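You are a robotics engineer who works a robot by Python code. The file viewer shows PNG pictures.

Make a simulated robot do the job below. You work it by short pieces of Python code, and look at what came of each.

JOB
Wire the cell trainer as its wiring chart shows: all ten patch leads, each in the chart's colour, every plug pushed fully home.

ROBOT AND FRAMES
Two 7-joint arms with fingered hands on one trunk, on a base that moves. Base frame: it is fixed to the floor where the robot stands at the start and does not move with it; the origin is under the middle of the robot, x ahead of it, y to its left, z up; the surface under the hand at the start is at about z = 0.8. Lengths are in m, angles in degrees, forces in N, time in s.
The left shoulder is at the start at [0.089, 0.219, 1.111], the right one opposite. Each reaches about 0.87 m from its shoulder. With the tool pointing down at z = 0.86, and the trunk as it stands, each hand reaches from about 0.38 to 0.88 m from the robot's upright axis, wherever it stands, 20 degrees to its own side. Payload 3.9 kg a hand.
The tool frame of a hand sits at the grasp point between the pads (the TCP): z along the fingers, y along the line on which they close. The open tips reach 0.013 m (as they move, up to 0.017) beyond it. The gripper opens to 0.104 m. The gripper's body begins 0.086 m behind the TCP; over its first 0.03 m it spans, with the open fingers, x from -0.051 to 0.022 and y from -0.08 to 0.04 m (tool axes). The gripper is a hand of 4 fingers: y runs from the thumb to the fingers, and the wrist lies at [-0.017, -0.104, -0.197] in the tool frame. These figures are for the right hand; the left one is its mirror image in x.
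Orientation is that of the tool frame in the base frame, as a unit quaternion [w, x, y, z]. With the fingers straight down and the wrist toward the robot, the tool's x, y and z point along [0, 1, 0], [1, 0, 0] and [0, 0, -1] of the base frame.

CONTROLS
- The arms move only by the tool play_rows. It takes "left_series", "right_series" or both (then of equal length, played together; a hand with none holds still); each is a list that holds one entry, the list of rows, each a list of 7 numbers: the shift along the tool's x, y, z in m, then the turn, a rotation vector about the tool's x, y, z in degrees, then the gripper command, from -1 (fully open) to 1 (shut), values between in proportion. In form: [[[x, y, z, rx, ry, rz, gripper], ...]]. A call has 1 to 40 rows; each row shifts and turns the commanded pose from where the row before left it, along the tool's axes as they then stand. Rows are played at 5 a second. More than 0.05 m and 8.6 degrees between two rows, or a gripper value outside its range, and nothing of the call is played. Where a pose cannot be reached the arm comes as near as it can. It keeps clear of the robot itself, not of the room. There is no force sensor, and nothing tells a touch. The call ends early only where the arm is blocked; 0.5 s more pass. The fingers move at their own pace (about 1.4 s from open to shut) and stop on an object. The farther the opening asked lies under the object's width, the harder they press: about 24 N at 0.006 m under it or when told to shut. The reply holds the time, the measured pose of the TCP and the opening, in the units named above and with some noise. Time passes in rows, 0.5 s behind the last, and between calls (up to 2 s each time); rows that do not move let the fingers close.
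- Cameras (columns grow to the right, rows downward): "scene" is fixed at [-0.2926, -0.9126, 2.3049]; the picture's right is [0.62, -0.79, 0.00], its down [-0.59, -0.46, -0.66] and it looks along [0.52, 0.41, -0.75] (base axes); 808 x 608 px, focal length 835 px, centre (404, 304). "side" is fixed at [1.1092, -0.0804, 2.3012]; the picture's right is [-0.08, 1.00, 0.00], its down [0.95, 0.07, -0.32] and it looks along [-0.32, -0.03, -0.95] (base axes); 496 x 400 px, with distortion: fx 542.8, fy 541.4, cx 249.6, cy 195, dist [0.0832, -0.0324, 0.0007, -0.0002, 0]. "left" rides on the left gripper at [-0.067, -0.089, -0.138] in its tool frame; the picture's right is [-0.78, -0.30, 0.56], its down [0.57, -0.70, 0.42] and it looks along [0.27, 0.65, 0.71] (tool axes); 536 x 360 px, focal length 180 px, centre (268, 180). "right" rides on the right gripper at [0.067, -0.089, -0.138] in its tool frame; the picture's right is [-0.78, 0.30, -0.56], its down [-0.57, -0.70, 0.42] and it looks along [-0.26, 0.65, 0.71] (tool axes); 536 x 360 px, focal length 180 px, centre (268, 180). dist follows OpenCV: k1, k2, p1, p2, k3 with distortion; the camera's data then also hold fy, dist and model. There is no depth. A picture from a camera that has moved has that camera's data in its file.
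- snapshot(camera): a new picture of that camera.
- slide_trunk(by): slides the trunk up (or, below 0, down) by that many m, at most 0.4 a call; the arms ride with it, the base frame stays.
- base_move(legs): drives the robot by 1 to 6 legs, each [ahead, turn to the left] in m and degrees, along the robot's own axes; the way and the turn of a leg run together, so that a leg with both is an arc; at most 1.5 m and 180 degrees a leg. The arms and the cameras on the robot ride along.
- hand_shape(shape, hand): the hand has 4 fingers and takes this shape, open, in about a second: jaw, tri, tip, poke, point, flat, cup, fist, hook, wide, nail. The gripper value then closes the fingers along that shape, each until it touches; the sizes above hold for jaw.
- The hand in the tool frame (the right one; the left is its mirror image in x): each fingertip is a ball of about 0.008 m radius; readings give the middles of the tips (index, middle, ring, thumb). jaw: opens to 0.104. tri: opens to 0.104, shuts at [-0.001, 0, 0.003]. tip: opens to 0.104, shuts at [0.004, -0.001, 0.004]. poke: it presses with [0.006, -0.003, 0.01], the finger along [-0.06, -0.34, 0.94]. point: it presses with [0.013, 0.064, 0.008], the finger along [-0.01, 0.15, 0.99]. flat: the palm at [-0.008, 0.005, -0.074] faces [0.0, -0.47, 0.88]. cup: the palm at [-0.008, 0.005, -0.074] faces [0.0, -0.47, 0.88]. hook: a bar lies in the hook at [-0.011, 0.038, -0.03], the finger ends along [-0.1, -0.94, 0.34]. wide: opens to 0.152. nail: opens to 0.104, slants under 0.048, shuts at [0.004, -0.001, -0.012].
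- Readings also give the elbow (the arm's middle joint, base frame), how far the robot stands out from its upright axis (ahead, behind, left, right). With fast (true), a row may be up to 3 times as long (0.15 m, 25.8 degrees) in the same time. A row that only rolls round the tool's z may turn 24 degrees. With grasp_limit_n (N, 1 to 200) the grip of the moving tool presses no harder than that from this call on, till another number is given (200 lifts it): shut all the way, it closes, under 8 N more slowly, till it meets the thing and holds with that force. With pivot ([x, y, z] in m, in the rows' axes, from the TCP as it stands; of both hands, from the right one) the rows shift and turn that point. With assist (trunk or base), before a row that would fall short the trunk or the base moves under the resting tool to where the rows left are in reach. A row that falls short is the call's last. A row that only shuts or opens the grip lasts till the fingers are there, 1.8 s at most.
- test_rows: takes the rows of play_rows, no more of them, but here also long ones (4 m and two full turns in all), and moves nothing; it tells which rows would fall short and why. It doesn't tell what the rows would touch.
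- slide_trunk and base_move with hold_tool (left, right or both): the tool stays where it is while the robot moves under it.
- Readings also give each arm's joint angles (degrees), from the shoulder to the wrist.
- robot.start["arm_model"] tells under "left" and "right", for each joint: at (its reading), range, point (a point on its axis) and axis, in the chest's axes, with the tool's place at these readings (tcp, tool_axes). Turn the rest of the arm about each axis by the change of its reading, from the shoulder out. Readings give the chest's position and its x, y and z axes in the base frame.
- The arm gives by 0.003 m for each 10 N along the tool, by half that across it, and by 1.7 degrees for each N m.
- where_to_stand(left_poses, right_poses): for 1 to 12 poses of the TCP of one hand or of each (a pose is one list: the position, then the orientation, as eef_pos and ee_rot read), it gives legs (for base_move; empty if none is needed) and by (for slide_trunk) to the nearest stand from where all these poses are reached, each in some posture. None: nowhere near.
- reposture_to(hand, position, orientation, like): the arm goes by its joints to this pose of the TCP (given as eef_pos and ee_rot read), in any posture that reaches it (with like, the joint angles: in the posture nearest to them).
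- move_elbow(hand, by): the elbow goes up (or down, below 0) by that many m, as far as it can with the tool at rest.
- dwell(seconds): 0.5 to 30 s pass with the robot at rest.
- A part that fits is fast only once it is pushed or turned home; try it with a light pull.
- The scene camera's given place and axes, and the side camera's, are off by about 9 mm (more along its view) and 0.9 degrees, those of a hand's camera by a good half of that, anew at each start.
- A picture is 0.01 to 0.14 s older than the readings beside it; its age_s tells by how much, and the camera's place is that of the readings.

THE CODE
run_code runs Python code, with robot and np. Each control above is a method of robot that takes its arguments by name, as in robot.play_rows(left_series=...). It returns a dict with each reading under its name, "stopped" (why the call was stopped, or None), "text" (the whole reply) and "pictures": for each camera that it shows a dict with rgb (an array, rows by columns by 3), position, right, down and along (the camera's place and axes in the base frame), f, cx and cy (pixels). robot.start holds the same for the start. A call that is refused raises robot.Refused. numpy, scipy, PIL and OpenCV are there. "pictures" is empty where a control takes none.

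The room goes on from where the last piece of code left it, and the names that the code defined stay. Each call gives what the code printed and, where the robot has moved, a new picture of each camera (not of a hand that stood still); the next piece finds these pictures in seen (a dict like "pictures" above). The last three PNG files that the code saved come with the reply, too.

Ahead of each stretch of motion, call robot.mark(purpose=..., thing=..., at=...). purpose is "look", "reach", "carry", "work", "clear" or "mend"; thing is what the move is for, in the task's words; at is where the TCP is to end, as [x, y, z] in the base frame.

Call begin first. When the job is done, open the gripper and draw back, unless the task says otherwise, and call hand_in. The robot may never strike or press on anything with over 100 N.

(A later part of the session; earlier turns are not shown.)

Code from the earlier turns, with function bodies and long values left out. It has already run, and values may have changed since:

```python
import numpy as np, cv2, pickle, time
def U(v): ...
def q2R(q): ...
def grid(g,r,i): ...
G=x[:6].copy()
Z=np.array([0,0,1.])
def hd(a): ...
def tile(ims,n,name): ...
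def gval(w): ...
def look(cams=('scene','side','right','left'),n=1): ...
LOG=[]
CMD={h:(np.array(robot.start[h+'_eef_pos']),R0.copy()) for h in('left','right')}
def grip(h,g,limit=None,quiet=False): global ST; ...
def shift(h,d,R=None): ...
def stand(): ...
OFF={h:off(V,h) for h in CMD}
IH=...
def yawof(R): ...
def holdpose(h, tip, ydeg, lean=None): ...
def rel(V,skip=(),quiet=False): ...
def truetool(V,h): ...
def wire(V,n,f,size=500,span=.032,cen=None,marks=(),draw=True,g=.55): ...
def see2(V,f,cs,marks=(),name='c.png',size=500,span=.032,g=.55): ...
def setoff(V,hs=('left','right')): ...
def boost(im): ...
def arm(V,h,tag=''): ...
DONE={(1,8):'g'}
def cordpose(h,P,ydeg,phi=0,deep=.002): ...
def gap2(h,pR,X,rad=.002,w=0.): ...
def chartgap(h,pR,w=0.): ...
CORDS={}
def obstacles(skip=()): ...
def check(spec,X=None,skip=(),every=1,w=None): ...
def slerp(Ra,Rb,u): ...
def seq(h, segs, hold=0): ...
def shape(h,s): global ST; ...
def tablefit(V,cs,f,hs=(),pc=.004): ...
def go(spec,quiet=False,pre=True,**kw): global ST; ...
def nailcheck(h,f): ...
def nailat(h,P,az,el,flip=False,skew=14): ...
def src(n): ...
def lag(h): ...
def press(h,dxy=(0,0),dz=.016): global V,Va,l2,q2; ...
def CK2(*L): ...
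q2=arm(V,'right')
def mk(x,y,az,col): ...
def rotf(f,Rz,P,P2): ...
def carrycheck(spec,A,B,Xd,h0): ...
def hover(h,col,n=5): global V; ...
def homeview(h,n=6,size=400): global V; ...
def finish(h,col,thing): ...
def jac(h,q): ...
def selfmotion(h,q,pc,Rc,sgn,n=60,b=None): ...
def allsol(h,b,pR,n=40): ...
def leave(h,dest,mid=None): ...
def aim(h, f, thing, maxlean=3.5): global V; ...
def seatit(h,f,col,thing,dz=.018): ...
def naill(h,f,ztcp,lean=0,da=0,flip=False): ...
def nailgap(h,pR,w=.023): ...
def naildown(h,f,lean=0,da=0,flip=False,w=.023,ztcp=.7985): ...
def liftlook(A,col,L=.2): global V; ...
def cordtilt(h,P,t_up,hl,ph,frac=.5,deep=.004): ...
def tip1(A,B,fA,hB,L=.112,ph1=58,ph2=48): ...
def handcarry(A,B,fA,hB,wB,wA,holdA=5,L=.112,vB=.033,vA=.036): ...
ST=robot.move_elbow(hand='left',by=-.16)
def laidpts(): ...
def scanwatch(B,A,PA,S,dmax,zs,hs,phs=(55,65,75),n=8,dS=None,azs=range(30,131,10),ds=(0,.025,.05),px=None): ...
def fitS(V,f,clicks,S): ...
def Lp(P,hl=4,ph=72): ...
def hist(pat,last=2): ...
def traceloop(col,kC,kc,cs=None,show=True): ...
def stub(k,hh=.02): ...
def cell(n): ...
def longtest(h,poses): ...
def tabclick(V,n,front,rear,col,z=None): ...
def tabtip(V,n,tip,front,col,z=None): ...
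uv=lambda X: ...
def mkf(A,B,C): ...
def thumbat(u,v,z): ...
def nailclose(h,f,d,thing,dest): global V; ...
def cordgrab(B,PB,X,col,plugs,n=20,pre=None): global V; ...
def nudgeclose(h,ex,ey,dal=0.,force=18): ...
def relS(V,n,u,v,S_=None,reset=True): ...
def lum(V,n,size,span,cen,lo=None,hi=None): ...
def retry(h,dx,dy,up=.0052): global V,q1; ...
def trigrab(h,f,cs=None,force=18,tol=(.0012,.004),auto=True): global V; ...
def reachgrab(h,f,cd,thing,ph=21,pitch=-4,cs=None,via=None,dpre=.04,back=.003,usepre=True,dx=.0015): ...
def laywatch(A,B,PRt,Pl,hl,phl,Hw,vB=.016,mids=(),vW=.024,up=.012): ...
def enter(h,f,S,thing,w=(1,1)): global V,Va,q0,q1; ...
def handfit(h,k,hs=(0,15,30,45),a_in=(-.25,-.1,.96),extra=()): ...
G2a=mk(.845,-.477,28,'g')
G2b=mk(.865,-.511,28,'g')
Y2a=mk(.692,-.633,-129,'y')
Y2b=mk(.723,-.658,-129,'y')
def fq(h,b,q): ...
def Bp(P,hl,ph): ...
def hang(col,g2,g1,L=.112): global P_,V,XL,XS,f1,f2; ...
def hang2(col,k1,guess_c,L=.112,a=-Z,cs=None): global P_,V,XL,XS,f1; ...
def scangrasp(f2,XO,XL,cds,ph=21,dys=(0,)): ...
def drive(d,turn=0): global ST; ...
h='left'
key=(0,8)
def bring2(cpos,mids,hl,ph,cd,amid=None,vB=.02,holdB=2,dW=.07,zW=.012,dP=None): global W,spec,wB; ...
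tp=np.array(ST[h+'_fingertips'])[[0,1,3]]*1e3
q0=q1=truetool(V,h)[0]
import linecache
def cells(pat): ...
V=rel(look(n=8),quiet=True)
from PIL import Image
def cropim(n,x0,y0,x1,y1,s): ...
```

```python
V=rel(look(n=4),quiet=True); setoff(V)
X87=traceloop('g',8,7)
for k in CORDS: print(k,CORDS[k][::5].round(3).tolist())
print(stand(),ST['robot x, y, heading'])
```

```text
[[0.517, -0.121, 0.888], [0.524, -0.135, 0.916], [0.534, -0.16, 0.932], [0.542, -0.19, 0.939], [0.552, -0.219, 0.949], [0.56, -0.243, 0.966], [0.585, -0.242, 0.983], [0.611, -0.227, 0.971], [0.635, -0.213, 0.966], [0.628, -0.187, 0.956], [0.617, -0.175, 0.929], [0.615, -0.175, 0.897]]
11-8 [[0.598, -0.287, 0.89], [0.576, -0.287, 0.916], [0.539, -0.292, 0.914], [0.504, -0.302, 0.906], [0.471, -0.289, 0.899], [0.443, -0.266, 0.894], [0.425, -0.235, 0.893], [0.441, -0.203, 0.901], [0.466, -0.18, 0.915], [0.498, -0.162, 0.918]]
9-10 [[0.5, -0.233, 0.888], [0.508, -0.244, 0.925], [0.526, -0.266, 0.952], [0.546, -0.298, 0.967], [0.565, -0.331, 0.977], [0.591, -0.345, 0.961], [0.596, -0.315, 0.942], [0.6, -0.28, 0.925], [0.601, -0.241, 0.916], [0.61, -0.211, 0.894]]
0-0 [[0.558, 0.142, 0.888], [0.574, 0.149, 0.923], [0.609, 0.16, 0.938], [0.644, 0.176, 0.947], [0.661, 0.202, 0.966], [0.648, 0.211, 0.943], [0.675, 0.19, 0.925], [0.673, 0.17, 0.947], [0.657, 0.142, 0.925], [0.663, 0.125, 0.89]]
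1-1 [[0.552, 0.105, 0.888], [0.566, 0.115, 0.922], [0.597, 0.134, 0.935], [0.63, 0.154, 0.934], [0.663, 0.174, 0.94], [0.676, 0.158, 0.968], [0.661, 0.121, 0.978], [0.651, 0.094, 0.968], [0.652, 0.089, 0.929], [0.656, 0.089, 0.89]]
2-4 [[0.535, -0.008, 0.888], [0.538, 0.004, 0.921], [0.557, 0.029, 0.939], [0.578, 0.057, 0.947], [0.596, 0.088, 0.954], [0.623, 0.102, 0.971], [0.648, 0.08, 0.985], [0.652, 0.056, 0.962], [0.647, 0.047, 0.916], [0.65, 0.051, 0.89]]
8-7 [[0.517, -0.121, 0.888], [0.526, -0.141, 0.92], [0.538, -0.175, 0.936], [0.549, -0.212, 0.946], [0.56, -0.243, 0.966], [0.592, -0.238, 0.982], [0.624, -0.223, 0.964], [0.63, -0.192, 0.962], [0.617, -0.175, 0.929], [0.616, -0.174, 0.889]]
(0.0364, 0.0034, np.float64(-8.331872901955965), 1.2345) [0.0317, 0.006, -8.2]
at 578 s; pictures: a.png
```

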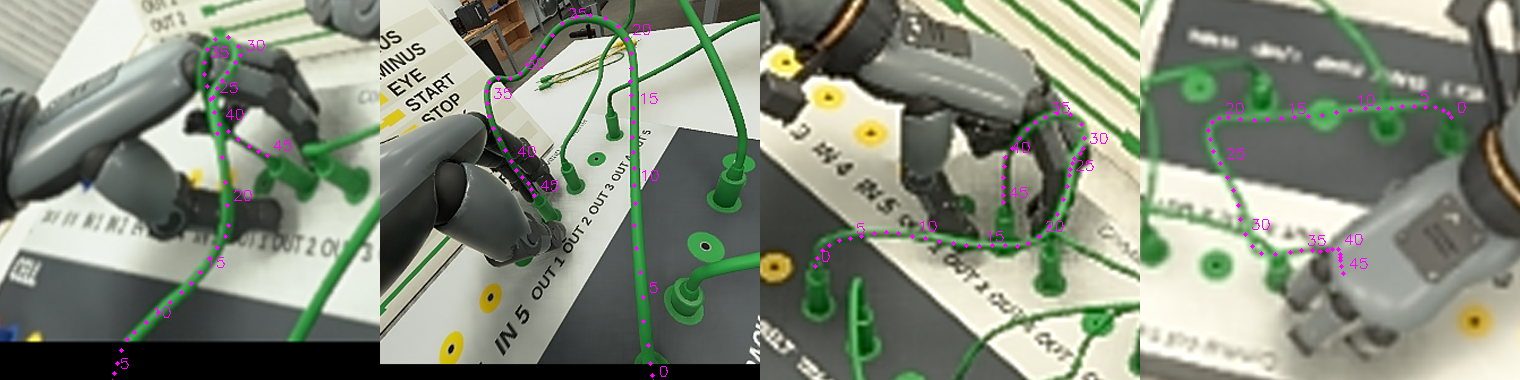

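```python
IHs=dict(IH)
IH['left']=(np.array([.002,.0008,.0068]),U([.27,-.1,.96])); IH['right']=(np.array([-.002,.0008,.0068]),U([-.27,-.1,.96]))
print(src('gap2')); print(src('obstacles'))
for k in((0,7),(1,9)):
  for h_ in('right','left'):
    for hdg in range(-80,71,10):
        q=holdpose(h_,grid(G,*k)-[0,0,.0135],hdg); fe=fq(h_,stand(),q)
        if fe.strip()=='-': continue
        print(k,h_,hdg,'margin',fe,'plugs shut/open',gap2(h_,q,obstacles(()),.006,.004)[0],gap2(h_,q,obstacles(()),.006,.026)[0],{c:min(gap2(h_,(q[0]+Z*dz,q[1]),CORDS[c],.002,w_)[0] for dz,w_ in((0,.026),(.02,.004))) for c in('11-8','9-10','8-7')},'chart',round(chartgap(h_,q)))
```

```text
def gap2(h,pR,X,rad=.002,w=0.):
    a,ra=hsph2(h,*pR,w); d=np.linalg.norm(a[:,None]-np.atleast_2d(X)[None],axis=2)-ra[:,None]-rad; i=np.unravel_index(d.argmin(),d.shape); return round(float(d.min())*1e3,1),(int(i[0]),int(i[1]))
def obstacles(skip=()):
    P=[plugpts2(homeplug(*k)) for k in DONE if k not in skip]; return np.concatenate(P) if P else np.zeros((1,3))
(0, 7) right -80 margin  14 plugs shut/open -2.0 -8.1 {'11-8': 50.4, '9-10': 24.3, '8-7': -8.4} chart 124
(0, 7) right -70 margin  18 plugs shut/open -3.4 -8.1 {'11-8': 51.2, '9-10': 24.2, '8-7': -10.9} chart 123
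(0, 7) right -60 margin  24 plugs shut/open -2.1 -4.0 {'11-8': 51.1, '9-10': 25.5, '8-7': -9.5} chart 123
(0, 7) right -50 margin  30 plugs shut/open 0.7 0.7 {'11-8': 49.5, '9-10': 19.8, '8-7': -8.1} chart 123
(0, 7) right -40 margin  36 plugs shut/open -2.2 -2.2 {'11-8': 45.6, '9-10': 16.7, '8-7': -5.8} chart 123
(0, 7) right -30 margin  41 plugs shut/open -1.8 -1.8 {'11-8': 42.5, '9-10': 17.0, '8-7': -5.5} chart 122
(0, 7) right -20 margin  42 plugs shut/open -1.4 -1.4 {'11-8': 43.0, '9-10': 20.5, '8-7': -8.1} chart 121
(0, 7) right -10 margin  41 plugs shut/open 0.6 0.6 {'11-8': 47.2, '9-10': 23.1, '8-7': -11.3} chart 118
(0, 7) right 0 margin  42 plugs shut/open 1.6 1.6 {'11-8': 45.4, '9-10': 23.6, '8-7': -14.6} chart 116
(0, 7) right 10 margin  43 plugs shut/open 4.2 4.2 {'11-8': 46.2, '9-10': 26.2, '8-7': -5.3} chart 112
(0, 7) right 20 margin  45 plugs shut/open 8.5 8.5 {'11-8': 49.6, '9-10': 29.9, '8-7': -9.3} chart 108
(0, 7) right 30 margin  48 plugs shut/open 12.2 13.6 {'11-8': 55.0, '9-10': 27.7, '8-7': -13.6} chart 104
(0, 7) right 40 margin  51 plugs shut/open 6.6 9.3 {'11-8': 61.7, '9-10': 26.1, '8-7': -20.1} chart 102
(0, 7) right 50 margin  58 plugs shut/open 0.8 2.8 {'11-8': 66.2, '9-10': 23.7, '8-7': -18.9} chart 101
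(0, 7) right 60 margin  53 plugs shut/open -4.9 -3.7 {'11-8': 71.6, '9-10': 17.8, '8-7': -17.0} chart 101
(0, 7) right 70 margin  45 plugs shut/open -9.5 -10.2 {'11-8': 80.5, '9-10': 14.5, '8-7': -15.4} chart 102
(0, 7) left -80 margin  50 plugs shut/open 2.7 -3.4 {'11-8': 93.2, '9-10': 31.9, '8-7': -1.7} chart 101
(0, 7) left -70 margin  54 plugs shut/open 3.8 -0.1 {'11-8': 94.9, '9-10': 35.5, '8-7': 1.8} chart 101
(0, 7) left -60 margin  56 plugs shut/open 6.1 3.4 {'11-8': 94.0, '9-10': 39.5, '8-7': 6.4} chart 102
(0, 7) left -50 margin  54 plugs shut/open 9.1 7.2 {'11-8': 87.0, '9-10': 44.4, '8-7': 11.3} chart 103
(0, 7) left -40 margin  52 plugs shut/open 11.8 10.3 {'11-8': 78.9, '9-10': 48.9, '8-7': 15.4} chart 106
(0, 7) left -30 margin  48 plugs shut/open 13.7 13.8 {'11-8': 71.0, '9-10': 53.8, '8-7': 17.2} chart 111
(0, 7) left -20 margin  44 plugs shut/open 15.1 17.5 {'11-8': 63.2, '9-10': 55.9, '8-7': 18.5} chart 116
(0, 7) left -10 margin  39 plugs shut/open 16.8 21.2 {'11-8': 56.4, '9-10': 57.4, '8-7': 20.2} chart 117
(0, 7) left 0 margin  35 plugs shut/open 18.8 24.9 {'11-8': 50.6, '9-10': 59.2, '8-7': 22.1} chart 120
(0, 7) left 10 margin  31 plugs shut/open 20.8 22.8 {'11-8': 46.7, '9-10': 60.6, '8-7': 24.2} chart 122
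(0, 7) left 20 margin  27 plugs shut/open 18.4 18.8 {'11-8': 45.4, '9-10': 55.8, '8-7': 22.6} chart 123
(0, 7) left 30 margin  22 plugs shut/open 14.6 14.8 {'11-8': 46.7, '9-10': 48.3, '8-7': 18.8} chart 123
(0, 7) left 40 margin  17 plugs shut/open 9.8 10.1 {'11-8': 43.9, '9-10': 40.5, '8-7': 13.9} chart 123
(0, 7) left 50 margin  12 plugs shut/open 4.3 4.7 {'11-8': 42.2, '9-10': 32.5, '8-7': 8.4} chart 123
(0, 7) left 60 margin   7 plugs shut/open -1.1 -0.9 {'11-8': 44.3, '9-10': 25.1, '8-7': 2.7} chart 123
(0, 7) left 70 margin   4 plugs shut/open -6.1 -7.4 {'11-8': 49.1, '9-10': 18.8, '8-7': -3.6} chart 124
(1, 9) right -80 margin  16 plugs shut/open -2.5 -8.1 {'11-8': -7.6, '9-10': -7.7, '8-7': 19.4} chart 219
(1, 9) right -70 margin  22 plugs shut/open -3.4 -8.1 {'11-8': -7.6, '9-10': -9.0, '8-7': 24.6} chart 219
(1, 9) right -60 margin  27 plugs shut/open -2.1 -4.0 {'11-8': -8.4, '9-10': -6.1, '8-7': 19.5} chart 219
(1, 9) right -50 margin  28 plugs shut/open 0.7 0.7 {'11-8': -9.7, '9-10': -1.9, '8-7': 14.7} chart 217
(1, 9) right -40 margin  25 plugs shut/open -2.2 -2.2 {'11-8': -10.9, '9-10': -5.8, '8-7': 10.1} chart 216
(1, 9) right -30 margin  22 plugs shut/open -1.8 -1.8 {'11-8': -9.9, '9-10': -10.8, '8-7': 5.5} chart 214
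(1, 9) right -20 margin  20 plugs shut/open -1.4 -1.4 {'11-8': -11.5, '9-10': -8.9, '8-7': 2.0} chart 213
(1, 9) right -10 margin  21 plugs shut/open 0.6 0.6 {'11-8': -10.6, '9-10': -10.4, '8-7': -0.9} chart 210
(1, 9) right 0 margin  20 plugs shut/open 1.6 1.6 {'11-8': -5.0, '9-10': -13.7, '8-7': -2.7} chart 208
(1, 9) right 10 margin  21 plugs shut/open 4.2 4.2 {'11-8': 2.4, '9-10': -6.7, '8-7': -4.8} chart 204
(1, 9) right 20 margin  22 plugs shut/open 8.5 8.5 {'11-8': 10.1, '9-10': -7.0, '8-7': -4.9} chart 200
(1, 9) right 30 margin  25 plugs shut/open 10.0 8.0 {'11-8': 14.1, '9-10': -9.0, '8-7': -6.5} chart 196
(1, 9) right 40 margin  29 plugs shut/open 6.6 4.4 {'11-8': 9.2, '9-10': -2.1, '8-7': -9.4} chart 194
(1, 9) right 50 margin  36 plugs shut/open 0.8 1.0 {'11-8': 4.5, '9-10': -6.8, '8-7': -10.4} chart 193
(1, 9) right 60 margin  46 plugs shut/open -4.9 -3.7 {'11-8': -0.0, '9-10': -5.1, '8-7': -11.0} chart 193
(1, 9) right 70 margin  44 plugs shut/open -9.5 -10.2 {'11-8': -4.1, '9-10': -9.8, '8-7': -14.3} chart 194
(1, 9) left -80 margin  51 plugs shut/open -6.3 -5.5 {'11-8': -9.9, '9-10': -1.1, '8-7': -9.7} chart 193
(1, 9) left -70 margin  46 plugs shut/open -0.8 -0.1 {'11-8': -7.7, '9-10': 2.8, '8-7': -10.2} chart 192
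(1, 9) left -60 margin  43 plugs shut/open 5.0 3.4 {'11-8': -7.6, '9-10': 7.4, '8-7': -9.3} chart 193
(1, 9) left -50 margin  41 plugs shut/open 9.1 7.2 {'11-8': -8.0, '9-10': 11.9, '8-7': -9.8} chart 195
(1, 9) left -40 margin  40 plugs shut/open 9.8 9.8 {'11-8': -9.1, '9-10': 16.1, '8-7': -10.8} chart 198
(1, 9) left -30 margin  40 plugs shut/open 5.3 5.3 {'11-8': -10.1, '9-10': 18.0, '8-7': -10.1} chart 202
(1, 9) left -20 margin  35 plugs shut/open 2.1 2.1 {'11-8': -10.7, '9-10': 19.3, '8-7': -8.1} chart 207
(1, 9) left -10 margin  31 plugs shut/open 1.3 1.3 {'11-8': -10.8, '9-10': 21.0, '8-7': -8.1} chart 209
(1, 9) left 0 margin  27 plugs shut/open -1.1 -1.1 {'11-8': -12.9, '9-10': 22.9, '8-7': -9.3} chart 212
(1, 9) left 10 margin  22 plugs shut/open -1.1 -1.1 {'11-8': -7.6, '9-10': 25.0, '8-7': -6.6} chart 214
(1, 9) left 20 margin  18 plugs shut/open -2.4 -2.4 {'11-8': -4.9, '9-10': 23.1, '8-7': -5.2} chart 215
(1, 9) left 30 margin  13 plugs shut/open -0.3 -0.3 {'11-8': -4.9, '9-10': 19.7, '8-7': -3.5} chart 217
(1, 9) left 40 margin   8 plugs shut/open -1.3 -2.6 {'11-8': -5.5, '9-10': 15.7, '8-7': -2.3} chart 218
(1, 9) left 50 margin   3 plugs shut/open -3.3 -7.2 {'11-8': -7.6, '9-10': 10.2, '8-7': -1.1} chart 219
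at 578 s; pictures: none, as the robot has not moved
```

```python
HA,HB='right','left'; h='right'
b0=stand(); print(b0,{k:ST[k] for k in ST if 'stands' in k or 'out' in k})
for d in(.06,.08,.10,.12,.14):
    fw=hd(b0[2])*d; b1=(b0[0]+fw[0],b0[1]+fw[1],b0[2],b0[3])
    print(d,[fq('right',b1,naill('right',G2b,.7975,ln,da)) for ln,da in((0,0),(10,6),(23,12),(30,12))],
      [fq('right',b1,nailat('right',P,az,el)) for P,az,el in(([.83,-.535,.90],42,44),([.76,-.56,1.04],60,68),([.68,-.46,1.255],84,92))],
      [fq('left',b1,cordpose('left',np.array(P),-19,ph,deep=.004)) for P,ph in(([.69,-.385,1.125],82),([.68,-.46,1.125],86),([.68,-.46,1.15],48))])
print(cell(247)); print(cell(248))
```

```text
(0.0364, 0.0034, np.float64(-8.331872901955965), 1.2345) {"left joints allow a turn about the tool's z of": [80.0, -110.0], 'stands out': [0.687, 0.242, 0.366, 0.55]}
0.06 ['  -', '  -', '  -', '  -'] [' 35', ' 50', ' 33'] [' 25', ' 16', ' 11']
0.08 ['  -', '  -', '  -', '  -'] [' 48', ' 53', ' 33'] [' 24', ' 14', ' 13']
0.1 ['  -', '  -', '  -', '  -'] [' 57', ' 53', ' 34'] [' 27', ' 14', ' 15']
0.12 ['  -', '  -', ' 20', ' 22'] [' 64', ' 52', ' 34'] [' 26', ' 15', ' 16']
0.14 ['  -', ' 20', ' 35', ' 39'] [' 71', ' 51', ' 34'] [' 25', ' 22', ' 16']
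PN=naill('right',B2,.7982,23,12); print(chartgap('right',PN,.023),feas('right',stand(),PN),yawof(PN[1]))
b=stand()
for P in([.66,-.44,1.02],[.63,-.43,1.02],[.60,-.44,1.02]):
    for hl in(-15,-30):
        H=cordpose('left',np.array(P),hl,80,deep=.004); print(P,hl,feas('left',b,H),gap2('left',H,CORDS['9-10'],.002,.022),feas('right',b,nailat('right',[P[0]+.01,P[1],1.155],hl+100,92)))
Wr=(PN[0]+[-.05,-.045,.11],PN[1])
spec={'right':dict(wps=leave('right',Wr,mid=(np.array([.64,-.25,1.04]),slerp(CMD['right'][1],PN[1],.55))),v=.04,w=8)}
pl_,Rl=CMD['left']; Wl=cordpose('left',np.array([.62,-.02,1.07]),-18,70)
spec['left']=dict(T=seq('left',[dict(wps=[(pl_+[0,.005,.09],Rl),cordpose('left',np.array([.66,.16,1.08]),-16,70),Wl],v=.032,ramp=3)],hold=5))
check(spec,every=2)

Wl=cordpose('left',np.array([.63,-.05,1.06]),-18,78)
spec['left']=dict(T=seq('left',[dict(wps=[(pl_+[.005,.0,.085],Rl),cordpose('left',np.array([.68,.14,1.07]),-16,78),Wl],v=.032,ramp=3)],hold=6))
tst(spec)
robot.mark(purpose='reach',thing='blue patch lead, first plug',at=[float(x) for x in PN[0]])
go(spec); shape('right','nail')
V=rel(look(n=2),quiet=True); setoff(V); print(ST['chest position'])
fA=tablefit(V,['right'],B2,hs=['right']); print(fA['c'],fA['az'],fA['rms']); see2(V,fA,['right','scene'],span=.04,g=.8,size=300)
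at 578 s; pictures: none, as the robot has not moved
```

```python
D_=.13; fw=hd(b0[2])*D_
PN=naill('right',G2b,.7975,23,12); print(yawof(PN[1]))
Wn=(PN[0]+[0,0,.075]-fw,PN[1]); Wl_=cordpose('left',np.array([.555,-.17,1.12]),-19,78)
pr,Rr=CMD['right']
spec={'left':dict(wps=leave('left',Wl_,mid=(np.array([.605,-.135,1.05]),slerp(CMD['left'][1],Wl_[1],.6))),v=.03,w=8),
      'right':dict(wps=[(pr+[.025,-.05,.02],slerp(Rr,Wn[1],.25)),(np.array([.70,-.44,.965]),slerp(Rr,Wn[1],.75)),Wn],v=.035,w=8)}
check(spec,every=2,skip=[(0,8)])
print(chartgap('left',(Wl_[0]+fw,Wl_[1])),chartgap('right',(Wn[0]+fw,Wn[1]),.104))
```

```text
-62.92596864443692
 0 hh  116 | l [ 0.612 -0.172  0.878] floor 11.5 chart 111 plugs 9.2 laid (-3.9, (17, 271)) | r [ 0.631 -0.313  0.999] floor 116.5 chart 142 plugs 102.2 laid (21.1, (5, 71))
 2 hh  158 | l [ 0.623 -0.159  0.898] floor 31.2 chart 112 plugs 28.6 laid (9.1, (9, 278)) | r [ 0.649 -0.349  1.015] floor 145.1 chart 144 plugs 130.4 laid (45.0, (2, 73))
 4 hh  201 | l [ 0.636 -0.145  0.935] floor 67.9 chart 115 plugs 67.8 laid (20.7, (9, 272)) | r [ 0.668 -0.386  1.009] floor 152.6 chart 140 plugs 147.0 laid (62.9, (2, 73))
 6 hh  234 | l [ 0.627 -0.138  0.991] floor 122.3 chart 148 plugs 111.6 laid (41.6, (9, 269)) | r [ 0.688 -0.42   0.984] floor 145.6 chart 141 plugs 156.3 laid (81.6, (3, 74))
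 8 hh  241 | l [ 0.604 -0.135  1.052] floor 181.0 chart 196 plugs 160.4 laid (86.0, (18, 268)) | r [ 0.707 -0.451  0.953] floor 135.2 chart 143 plugs 166.8 laid (105.3, (5, 74))
10 hh  228 | l [ 0.574 -0.152  1.1  ] floor 215.9 chart 239 plugs 196.3 laid (123.6, (18, 259)) | r [ 0.727 -0.479  0.902] floor 86.1 chart 144 plugs 180.3 laid (94.0, (45, 73))
12 hh  224 | l [ 0.555 -0.168  1.121] floor 230.7 chart 262 plugs 201.4 laid (133.6, (18, 259)) | r [ 0.736 -0.493  0.871] floor 56.3 chart 141 plugs 175.9 laid (79.8, (45, 73))
13 rows: every row is in reach
149.1 94.0
at 578 s; pictures: scene, side
```

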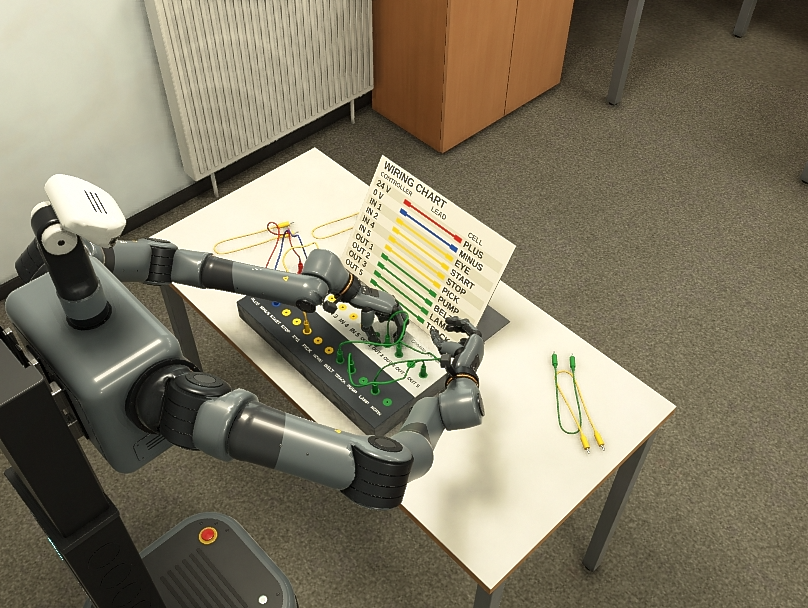

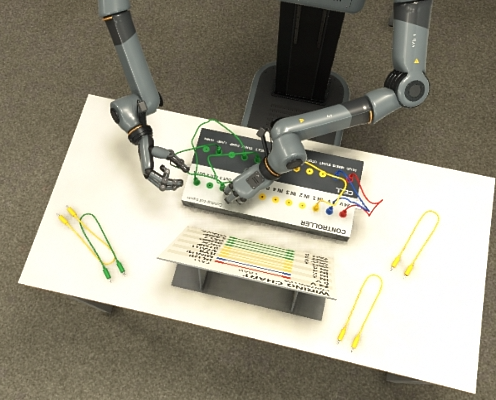

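```python
robot.mark(purpose='reach',thing='green patch lead (OUT 1 to PUMP), first plug',at=[float(x) for x in PN[0]])
go(spec); drive(D_); shape('right','nail')
V=rel(look(n=3),quiet=True); setoff(V)
fA=tablefit(V,['right'],G2b,hs=['right']); print(fA['c'],fA['az'],fA['rms']); see2(V,fA,['right','side'],span=.04,g=.8,size=300)
```

```text
13 rows, clock 581.3
  left [ 0.5584 -0.1689  1.1193] err [ 2.9 -0.6 -2.1] w 0.0261 q [24, 24, -31, 119, 51, -41, 73]
  right [ 0.735  -0.4944  0.8711] err [-1.4 -1.8 -0.4] w 0.0234 q [58, 52, -77, 58, 50, -42, 104]
base None [0.1644, -0.012, -8.3] [0.1627, -0.0158, 1.2353] 583.2
left no sockets
right no sockets
[ 0.866  -0.5123  0.8043] 31.451455478296158 0.05041053782086891
at 585 s; pictures: scene, right, left, side, c.png
```

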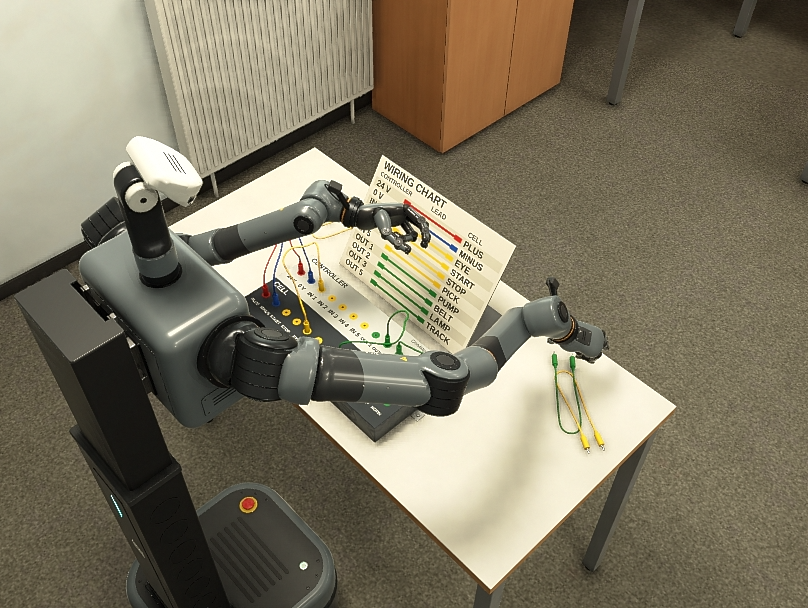

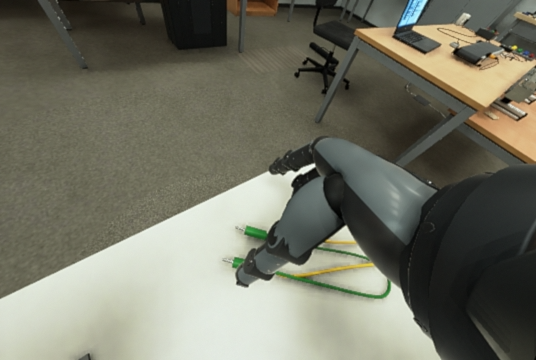

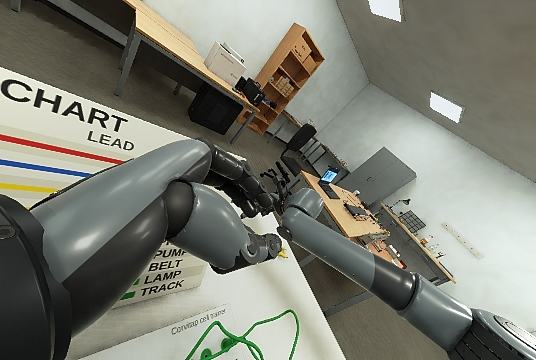

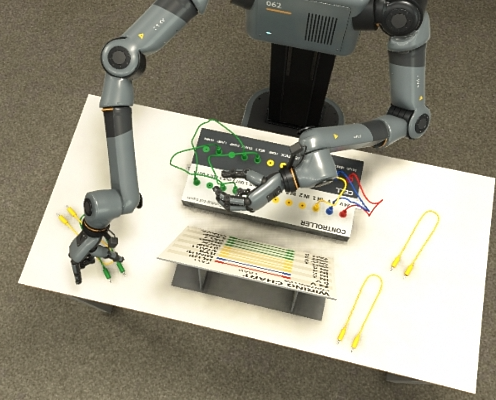

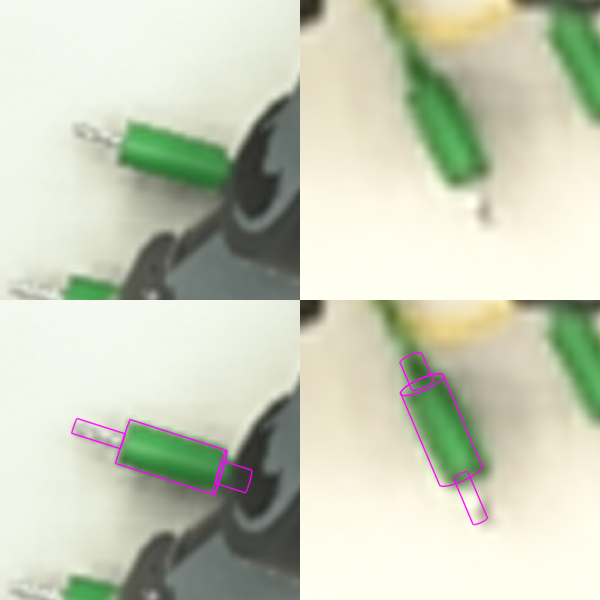

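```python
fA,d=naildown('right',fA,23,10,ztcp=.7982)
ok=nailclose('right',fA,d,'green patch lead (OUT 1 to PUMP)',[.68,-.46,1.255]); print(ok)
```

```text
chart 94.3
right no sockets
plug - tips: along, across, z [ -1.3  -0.9 -10.8] tcp z 0.8016
lag [ 1.4 -1.2  3.5] [[8.6, 17.1, -11.5], [2.4, -22.1, -14.3]]
NOT closed
False
at 589 s; pictures: scene, right, side
```

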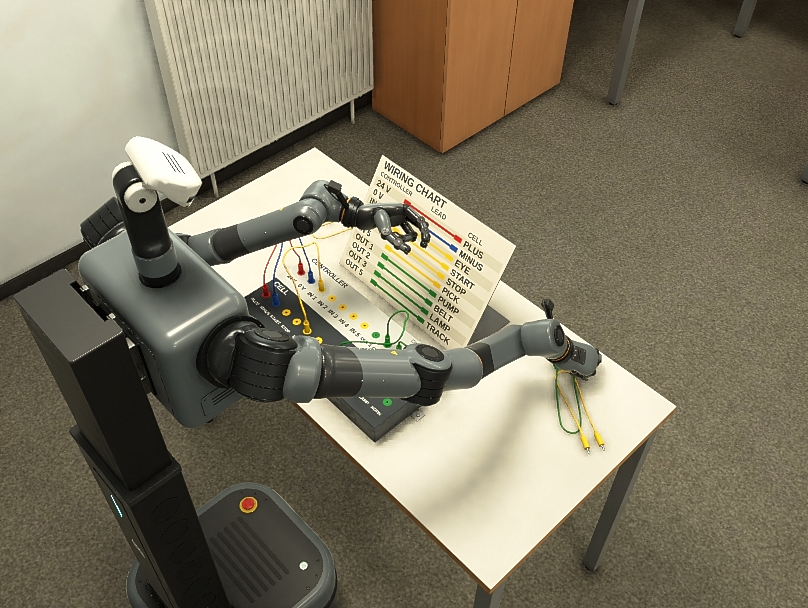

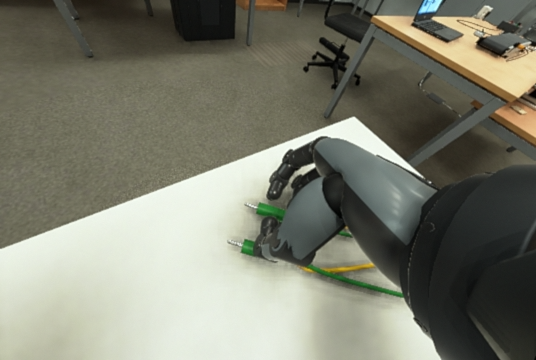

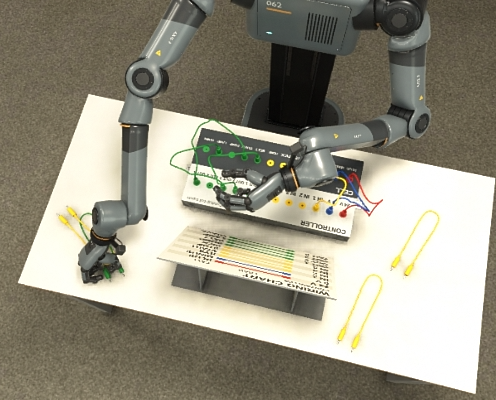

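```python
V=rel(look(n=6),quiet=True)
p,R=truetool(V,'right'); t=np.array(ST['right_fingertips']); print('tips world',(p+t@R.T).round(4), 'plug',fA['c'],'G2a',G2a['c'])
tile([boost(wire(V,n,fA,500,.05,cen=fA['c']+[-.008,.015,.005],g=.6,draw=False)) for n in('right','scene','side')],3,'a.png')
for i,L in enumerate(LOG):
    for hh in('left','right'):
        if L.get(hh+'_shape')=='nail' and L[hh+'_eef_pos'][2]<.812:
            R_=q2R(L[hh+'_ee_rot']); print(i,hh,L['clock'],np.round(L[hh+'_eef_pos'],4),'tips z',((np.array(L[hh+'_eef_pos'])+np.array(L[hh+'_fingertips'])@R_.T)[:,2]).round(4),np.round(np.array(L[hh+'_fingertips'])[[0,3]]*1e3,1).tolist())
```

```text
left no sockets
right no sockets
tips world [[ 0.8788 -0.5261  0.8141]
 [ 0.8425 -0.5256  0.8407]
 [ 0.8227 -0.532   0.8418]
 [ 0.8542 -0.4951  0.8182]] plug [ 0.8655 -0.512   0.805 ] G2a [ 0.845  -0.477   0.8042]
8 right 18.3 [ 0.6079 -0.4491  0.8037] tips z [0.8162 0.8503 0.8586 0.8171] [[9.3, 17.7, -12.6], [-0.4, -20.1, -13.3]]
9 right 19.5 [ 0.6039 -0.4579  0.8002] tips z [0.8128 0.8466 0.8549 0.8135] [[9.3, 17.7, -12.6], [-0.4, -20.1, -13.3]]
10 right 20.9 [ 0.6046 -0.4572  0.7988] tips z [0.8115 0.8453 0.8535 0.8121] [[9.3, 17.7, -12.6], [-0.4, -20.1, -13.3]]
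11 right 22.5 [ 0.6047 -0.4569  0.7988] tips z [0.8107 0.8489 0.8578 0.8116] [[7.9, 8.3, -11.9], [0.4, -14.0, -12.8]]
64 right 154.1 [0.52   0.2812 0.8119] tips z [0.824  0.857  0.8656 0.8246] [[8.6, 17.5, -12.1], [-0.1, -22.2, -12.7]]
68 right 161.4 [0.5195 0.2811 0.7963] tips z [0.8085 0.8424 0.8497 0.8093] [[9.1, 19.0, -12.1], [-0.5, -20.6, -13.0]]
69 right 163.6 [0.5197 0.2812 0.796 ] tips z [0.8074 0.8469 0.8548 0.8098] [[8.6, 7.6, -11.4], [-0.6, -15.5, -13.8]]
106 right 257.9 [ 0.5829 -0.5183  0.7969] tips z [0.8087 0.8414 0.8498 0.8099] [[9.8, 19.1, -11.8], [0.5, -20.7, -13.0]]
107 right 259.4 [ 0.5829 -0.5184  0.7973] tips z [0.8093 0.8475 0.8568 0.81  ] [[7.9, 9.0, -12.0], [0.1, -13.9, -12.7]]
132 right 345.6 [ 0.7954 -0.3956  0.7949] tips z [0.8078 0.8334 0.8338 0.8104] [[8.9, 16.9, -12.1], [1.1, -20.7, -14.2]]
133 right 347.1 [ 0.7952 -0.3958  0.7944] tips z [0.808  0.8371 0.8387 0.8084] [[8.2, 8.2, -12.3], [0.8, -14.7, -13.4]]
164 right 425.9 [ 0.4629 -0.4262  0.8096] tips z [0.822  0.8552 0.8637 0.8223] [[8.8, 15.2, -12.5], [-0.4, -20.4, -12.7]]
165 right 427.8 [ 0.4631 -0.4325  0.8078] tips z [0.8199 0.8534 0.862  0.8205] [[10.6, 29.9, -12.4], [1.1, -35.3, -12.4]]
166 right 430.1 [ 0.4631 -0.4449  0.8103] tips z [0.8216 0.8559 0.8645 0.8238] [[8.3, 9.5, -11.4], [0.8, -17.7, -13.4]]
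169 right 437.7 [ 0.4678 -0.4099  0.8003] tips z [0.8121 0.8453 0.8543 0.8131] [[8.7, 17.9, -11.9], [0.9, -20.4, -12.7]]
170 right 439.3 [ 0.4671 -0.4099  0.7987] tips z [0.81   0.8495 0.8572 0.8113] [[7.5, 8.8, -11.3], [-0.5, -14.0, -12.5]]
196 left 509.6 [0.9116 0.2567 0.8027] tips z [0.8156 0.8449 0.8509 0.8168] [[-9.6, 19.1, -12.0], [-0.6, -23.1, -13.5]]
197 left 512.7 [0.9103 0.2551 0.8006] tips z [0.8124 0.8489 0.8543 0.8143] [[-8.4, 7.6, -10.9], [-1.5, -15.1, -13.0]]
226 right 589.0 [ 0.8667 -0.5117  0.8004] tips z [0.8126 0.8391 0.8401 0.8167] [[8.6, 17.1, -11.5], [2.4, -22.1, -14.3]]
at 591 s; pictures: a.png
```

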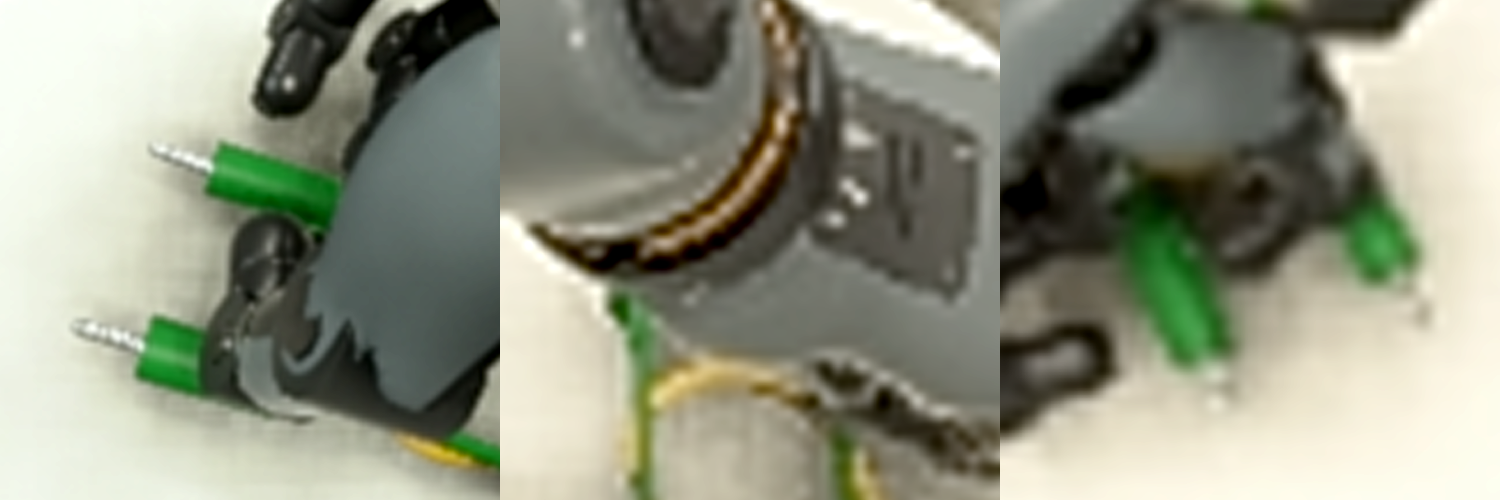

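```python
go({'right':dict(wps=[shift('right',hd(fA['az']-90)*.002)],g=gval(.016),gr=(0,1e-3),n=2)},quiet=True)
fA,d=nailcheck('right',fA); print('lag',lag('right').round(1),np.round(np.array(ST['right_fingertips'])[[0,3]]*1e3,1).tolist())
ok=nailclose('right',fA,d,'green patch lead (OUT 1 to PUMP)',[.68,-.46,1.255]); print(ok)
```

```text
right no sockets
plug - tips: along, across, z [ 0.7 -1.1 -9.5] tcp z 0.7993
lag [ 0.  -1.5  2. ] [[8.4, 10.9, -13.4], [1.8, -13.8, -15.6]]
NOT closed
False
at 592 s; pictures: scene, right, side
```

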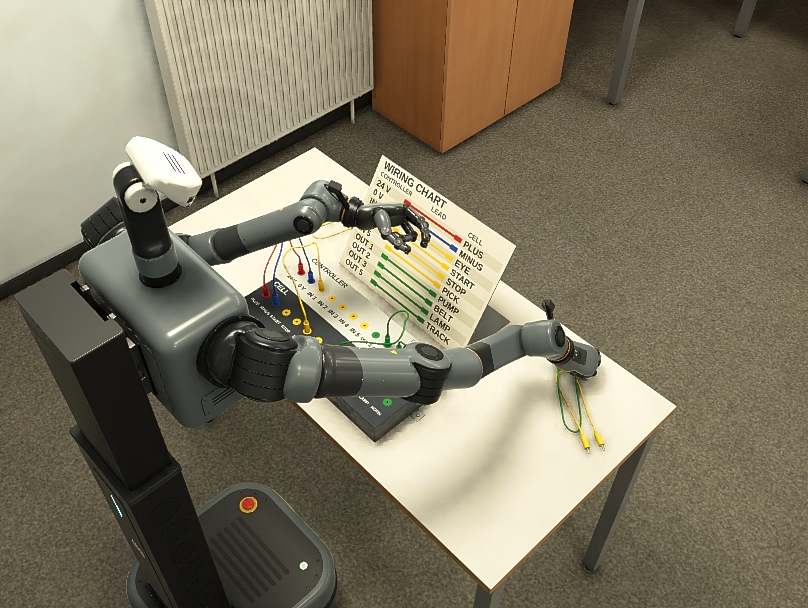

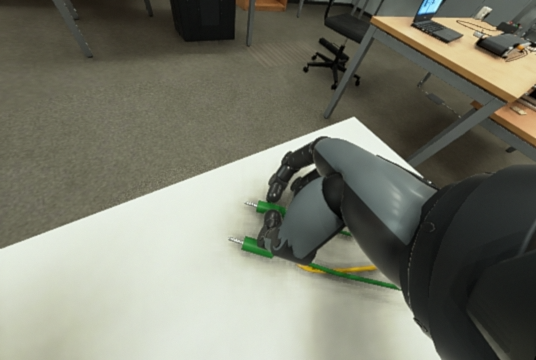

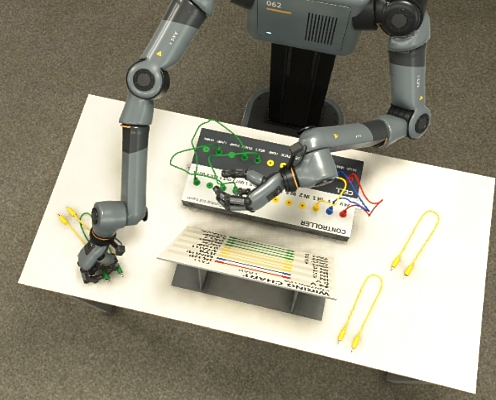

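```python
V=rel(look(n=6),quiet=True)
p,R=truetool(V,'right'); t=np.array(ST['right_fingertips']); print('tips world',(p+t@R.T).round(4)[[0,3]], 'plug',fA['c'],OFF['right'],ST['right_eef_pos'],CMD['right'][0])
tile([boost(wire(V,n,fA,600,.035,cen=fA['c']+[-.004,.008,.005],g=.6,draw=dd)) for n,dd in(('right',False),('right',True),('side',False))],3,'a.png')
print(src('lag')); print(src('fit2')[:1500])
```

```text
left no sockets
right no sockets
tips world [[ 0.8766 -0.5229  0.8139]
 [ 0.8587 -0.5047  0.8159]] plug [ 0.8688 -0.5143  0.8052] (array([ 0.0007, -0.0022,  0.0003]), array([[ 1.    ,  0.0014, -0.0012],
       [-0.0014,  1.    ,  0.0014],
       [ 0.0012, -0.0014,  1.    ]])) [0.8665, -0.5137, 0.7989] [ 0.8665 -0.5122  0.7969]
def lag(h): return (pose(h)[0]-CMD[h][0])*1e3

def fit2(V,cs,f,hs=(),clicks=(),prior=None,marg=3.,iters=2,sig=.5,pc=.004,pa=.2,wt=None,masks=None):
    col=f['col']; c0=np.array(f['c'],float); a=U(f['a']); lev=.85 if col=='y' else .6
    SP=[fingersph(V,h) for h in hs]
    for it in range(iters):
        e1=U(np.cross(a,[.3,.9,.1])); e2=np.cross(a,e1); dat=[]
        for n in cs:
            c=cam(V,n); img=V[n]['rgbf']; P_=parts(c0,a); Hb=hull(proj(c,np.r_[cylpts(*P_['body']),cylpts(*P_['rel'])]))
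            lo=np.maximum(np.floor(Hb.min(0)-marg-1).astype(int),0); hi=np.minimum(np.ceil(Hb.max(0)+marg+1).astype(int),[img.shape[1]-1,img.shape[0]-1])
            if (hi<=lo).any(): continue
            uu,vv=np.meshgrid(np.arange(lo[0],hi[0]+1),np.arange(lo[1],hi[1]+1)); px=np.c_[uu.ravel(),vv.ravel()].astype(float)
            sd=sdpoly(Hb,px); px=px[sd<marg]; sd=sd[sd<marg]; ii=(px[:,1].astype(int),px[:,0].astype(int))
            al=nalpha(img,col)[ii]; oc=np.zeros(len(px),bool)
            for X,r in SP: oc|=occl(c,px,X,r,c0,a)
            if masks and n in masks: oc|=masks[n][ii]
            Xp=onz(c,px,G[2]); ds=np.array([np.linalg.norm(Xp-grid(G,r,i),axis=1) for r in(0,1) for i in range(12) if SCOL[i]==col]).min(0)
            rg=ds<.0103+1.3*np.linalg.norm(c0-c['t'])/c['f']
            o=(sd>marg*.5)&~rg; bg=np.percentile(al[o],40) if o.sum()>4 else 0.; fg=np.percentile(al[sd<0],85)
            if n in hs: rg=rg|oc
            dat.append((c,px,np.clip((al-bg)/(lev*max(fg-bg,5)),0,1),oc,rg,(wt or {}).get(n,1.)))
at 592 s; pictures: a.png
```

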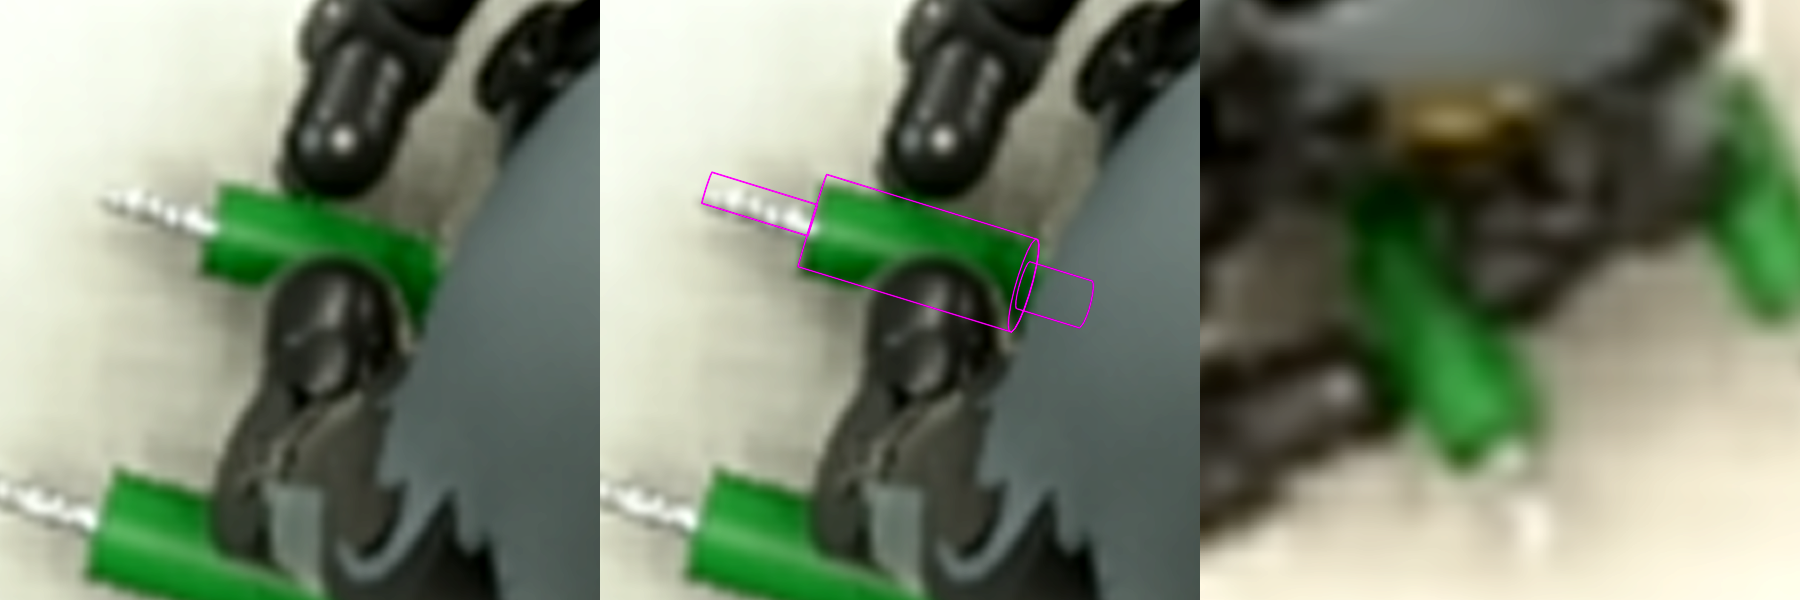

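```python
ok=nailclose('right',fA,np.array([d[0],d[1],-7.]),'green patch lead (OUT 1 to PUMP)',[.68,-.46,1.255]); print(ok)
```

```text
closed 0.009 [[7.5, 9.9, -12.1], [0.9, -13.2, -14.4]]
left no sockets
right no sockets
span mm 22.8
True
at 594 s; pictures: scene, right, side, a.png
```

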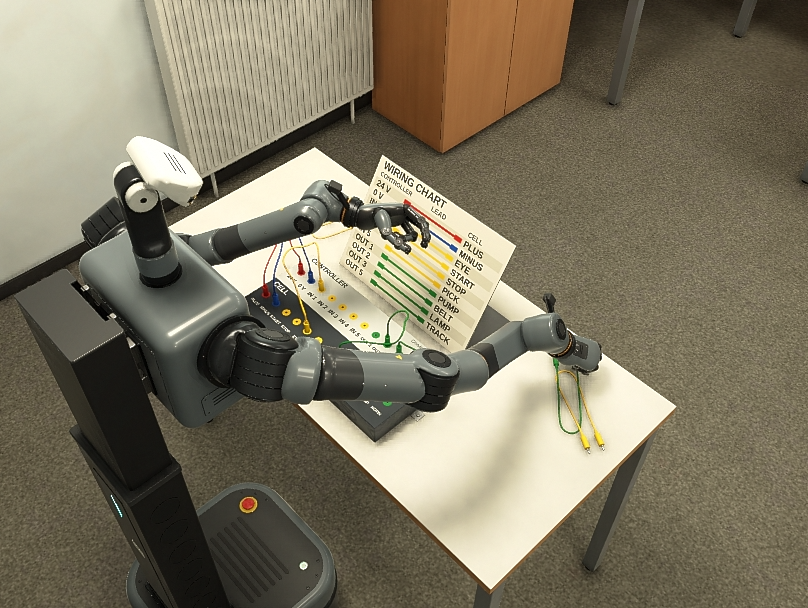

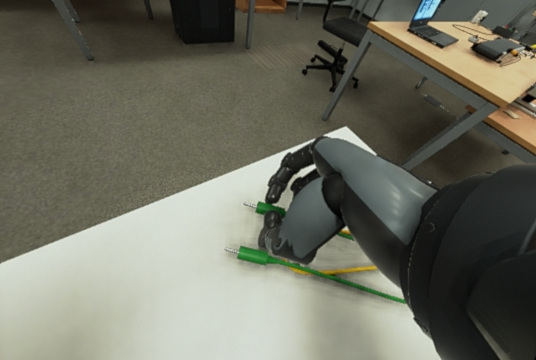

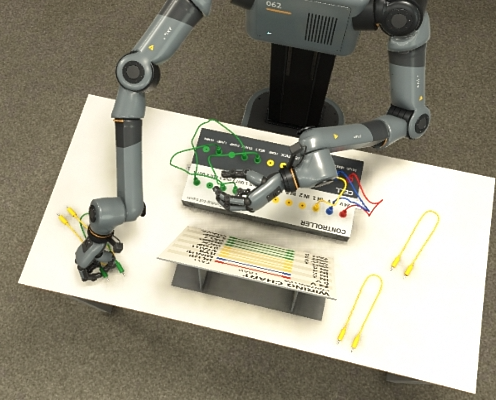

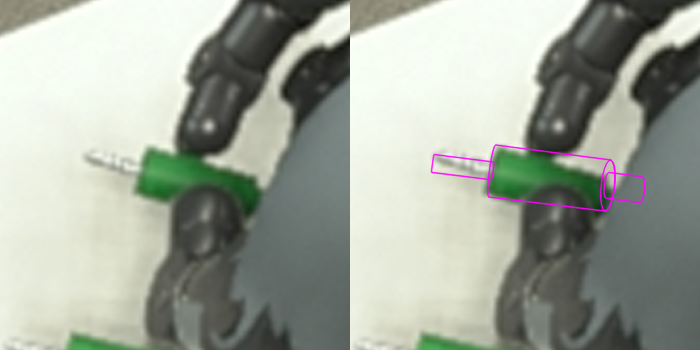

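```python
wr=[nailat('right',[.835,-.54,.905],46,46),nailat('right',[.765,-.575,1.0],58,66),nailat('right',[.725,-.57,1.10],68,80)]
TR=seq('right',[dict(wps=wr,v=.024,w=6.8,ramp=2)])
spec={'right':dict(T=TR)}
check(spec,every=4)
go(spec); V=look(n=1); V=rel(look(n=3),quiet=True)
Image.fromarray(np.hstack([cropim('scene',490,285,670,480,4),cropim('side',0,130,180,325,4)])).save('a.png')
```

```text
0 hh  245 | r [ 0.865 -0.514  0.827] floor 12.1 chart 102 plugs 208.1 laid (148.5, (45, 74))
 4 hh  309 | r [ 0.831 -0.542  0.906] floor 88.8 chart 196 plugs 268.8 laid (189.4, (45, 74))
 8 hh  368 | r [ 0.774 -0.57   0.982] floor 151.5 chart 239 plugs 315.8 laid (254.7, (4, 74))
12 hh  347 | r [ 0.735 -0.567  1.07 ] floor 230.0 chart 258 plugs 341.8 laid (262.2, (2, 74))
14 hh  340 | r [ 0.728 -0.564  1.094] floor 251.9 chart 262 plugs 350.2 laid (267.3, (2, 73))
15 rows: every row is in reach
15 rows, clock 597.5
  right [ 0.7274 -0.5658  1.0922] err [-0.6 -2.2 -1.8] w 0.0 q [23, 75, -14, 66, 143, -55, 21]
left no sockets
right no sockets
at 597 s; pictures: scene, right, side, a.png
```

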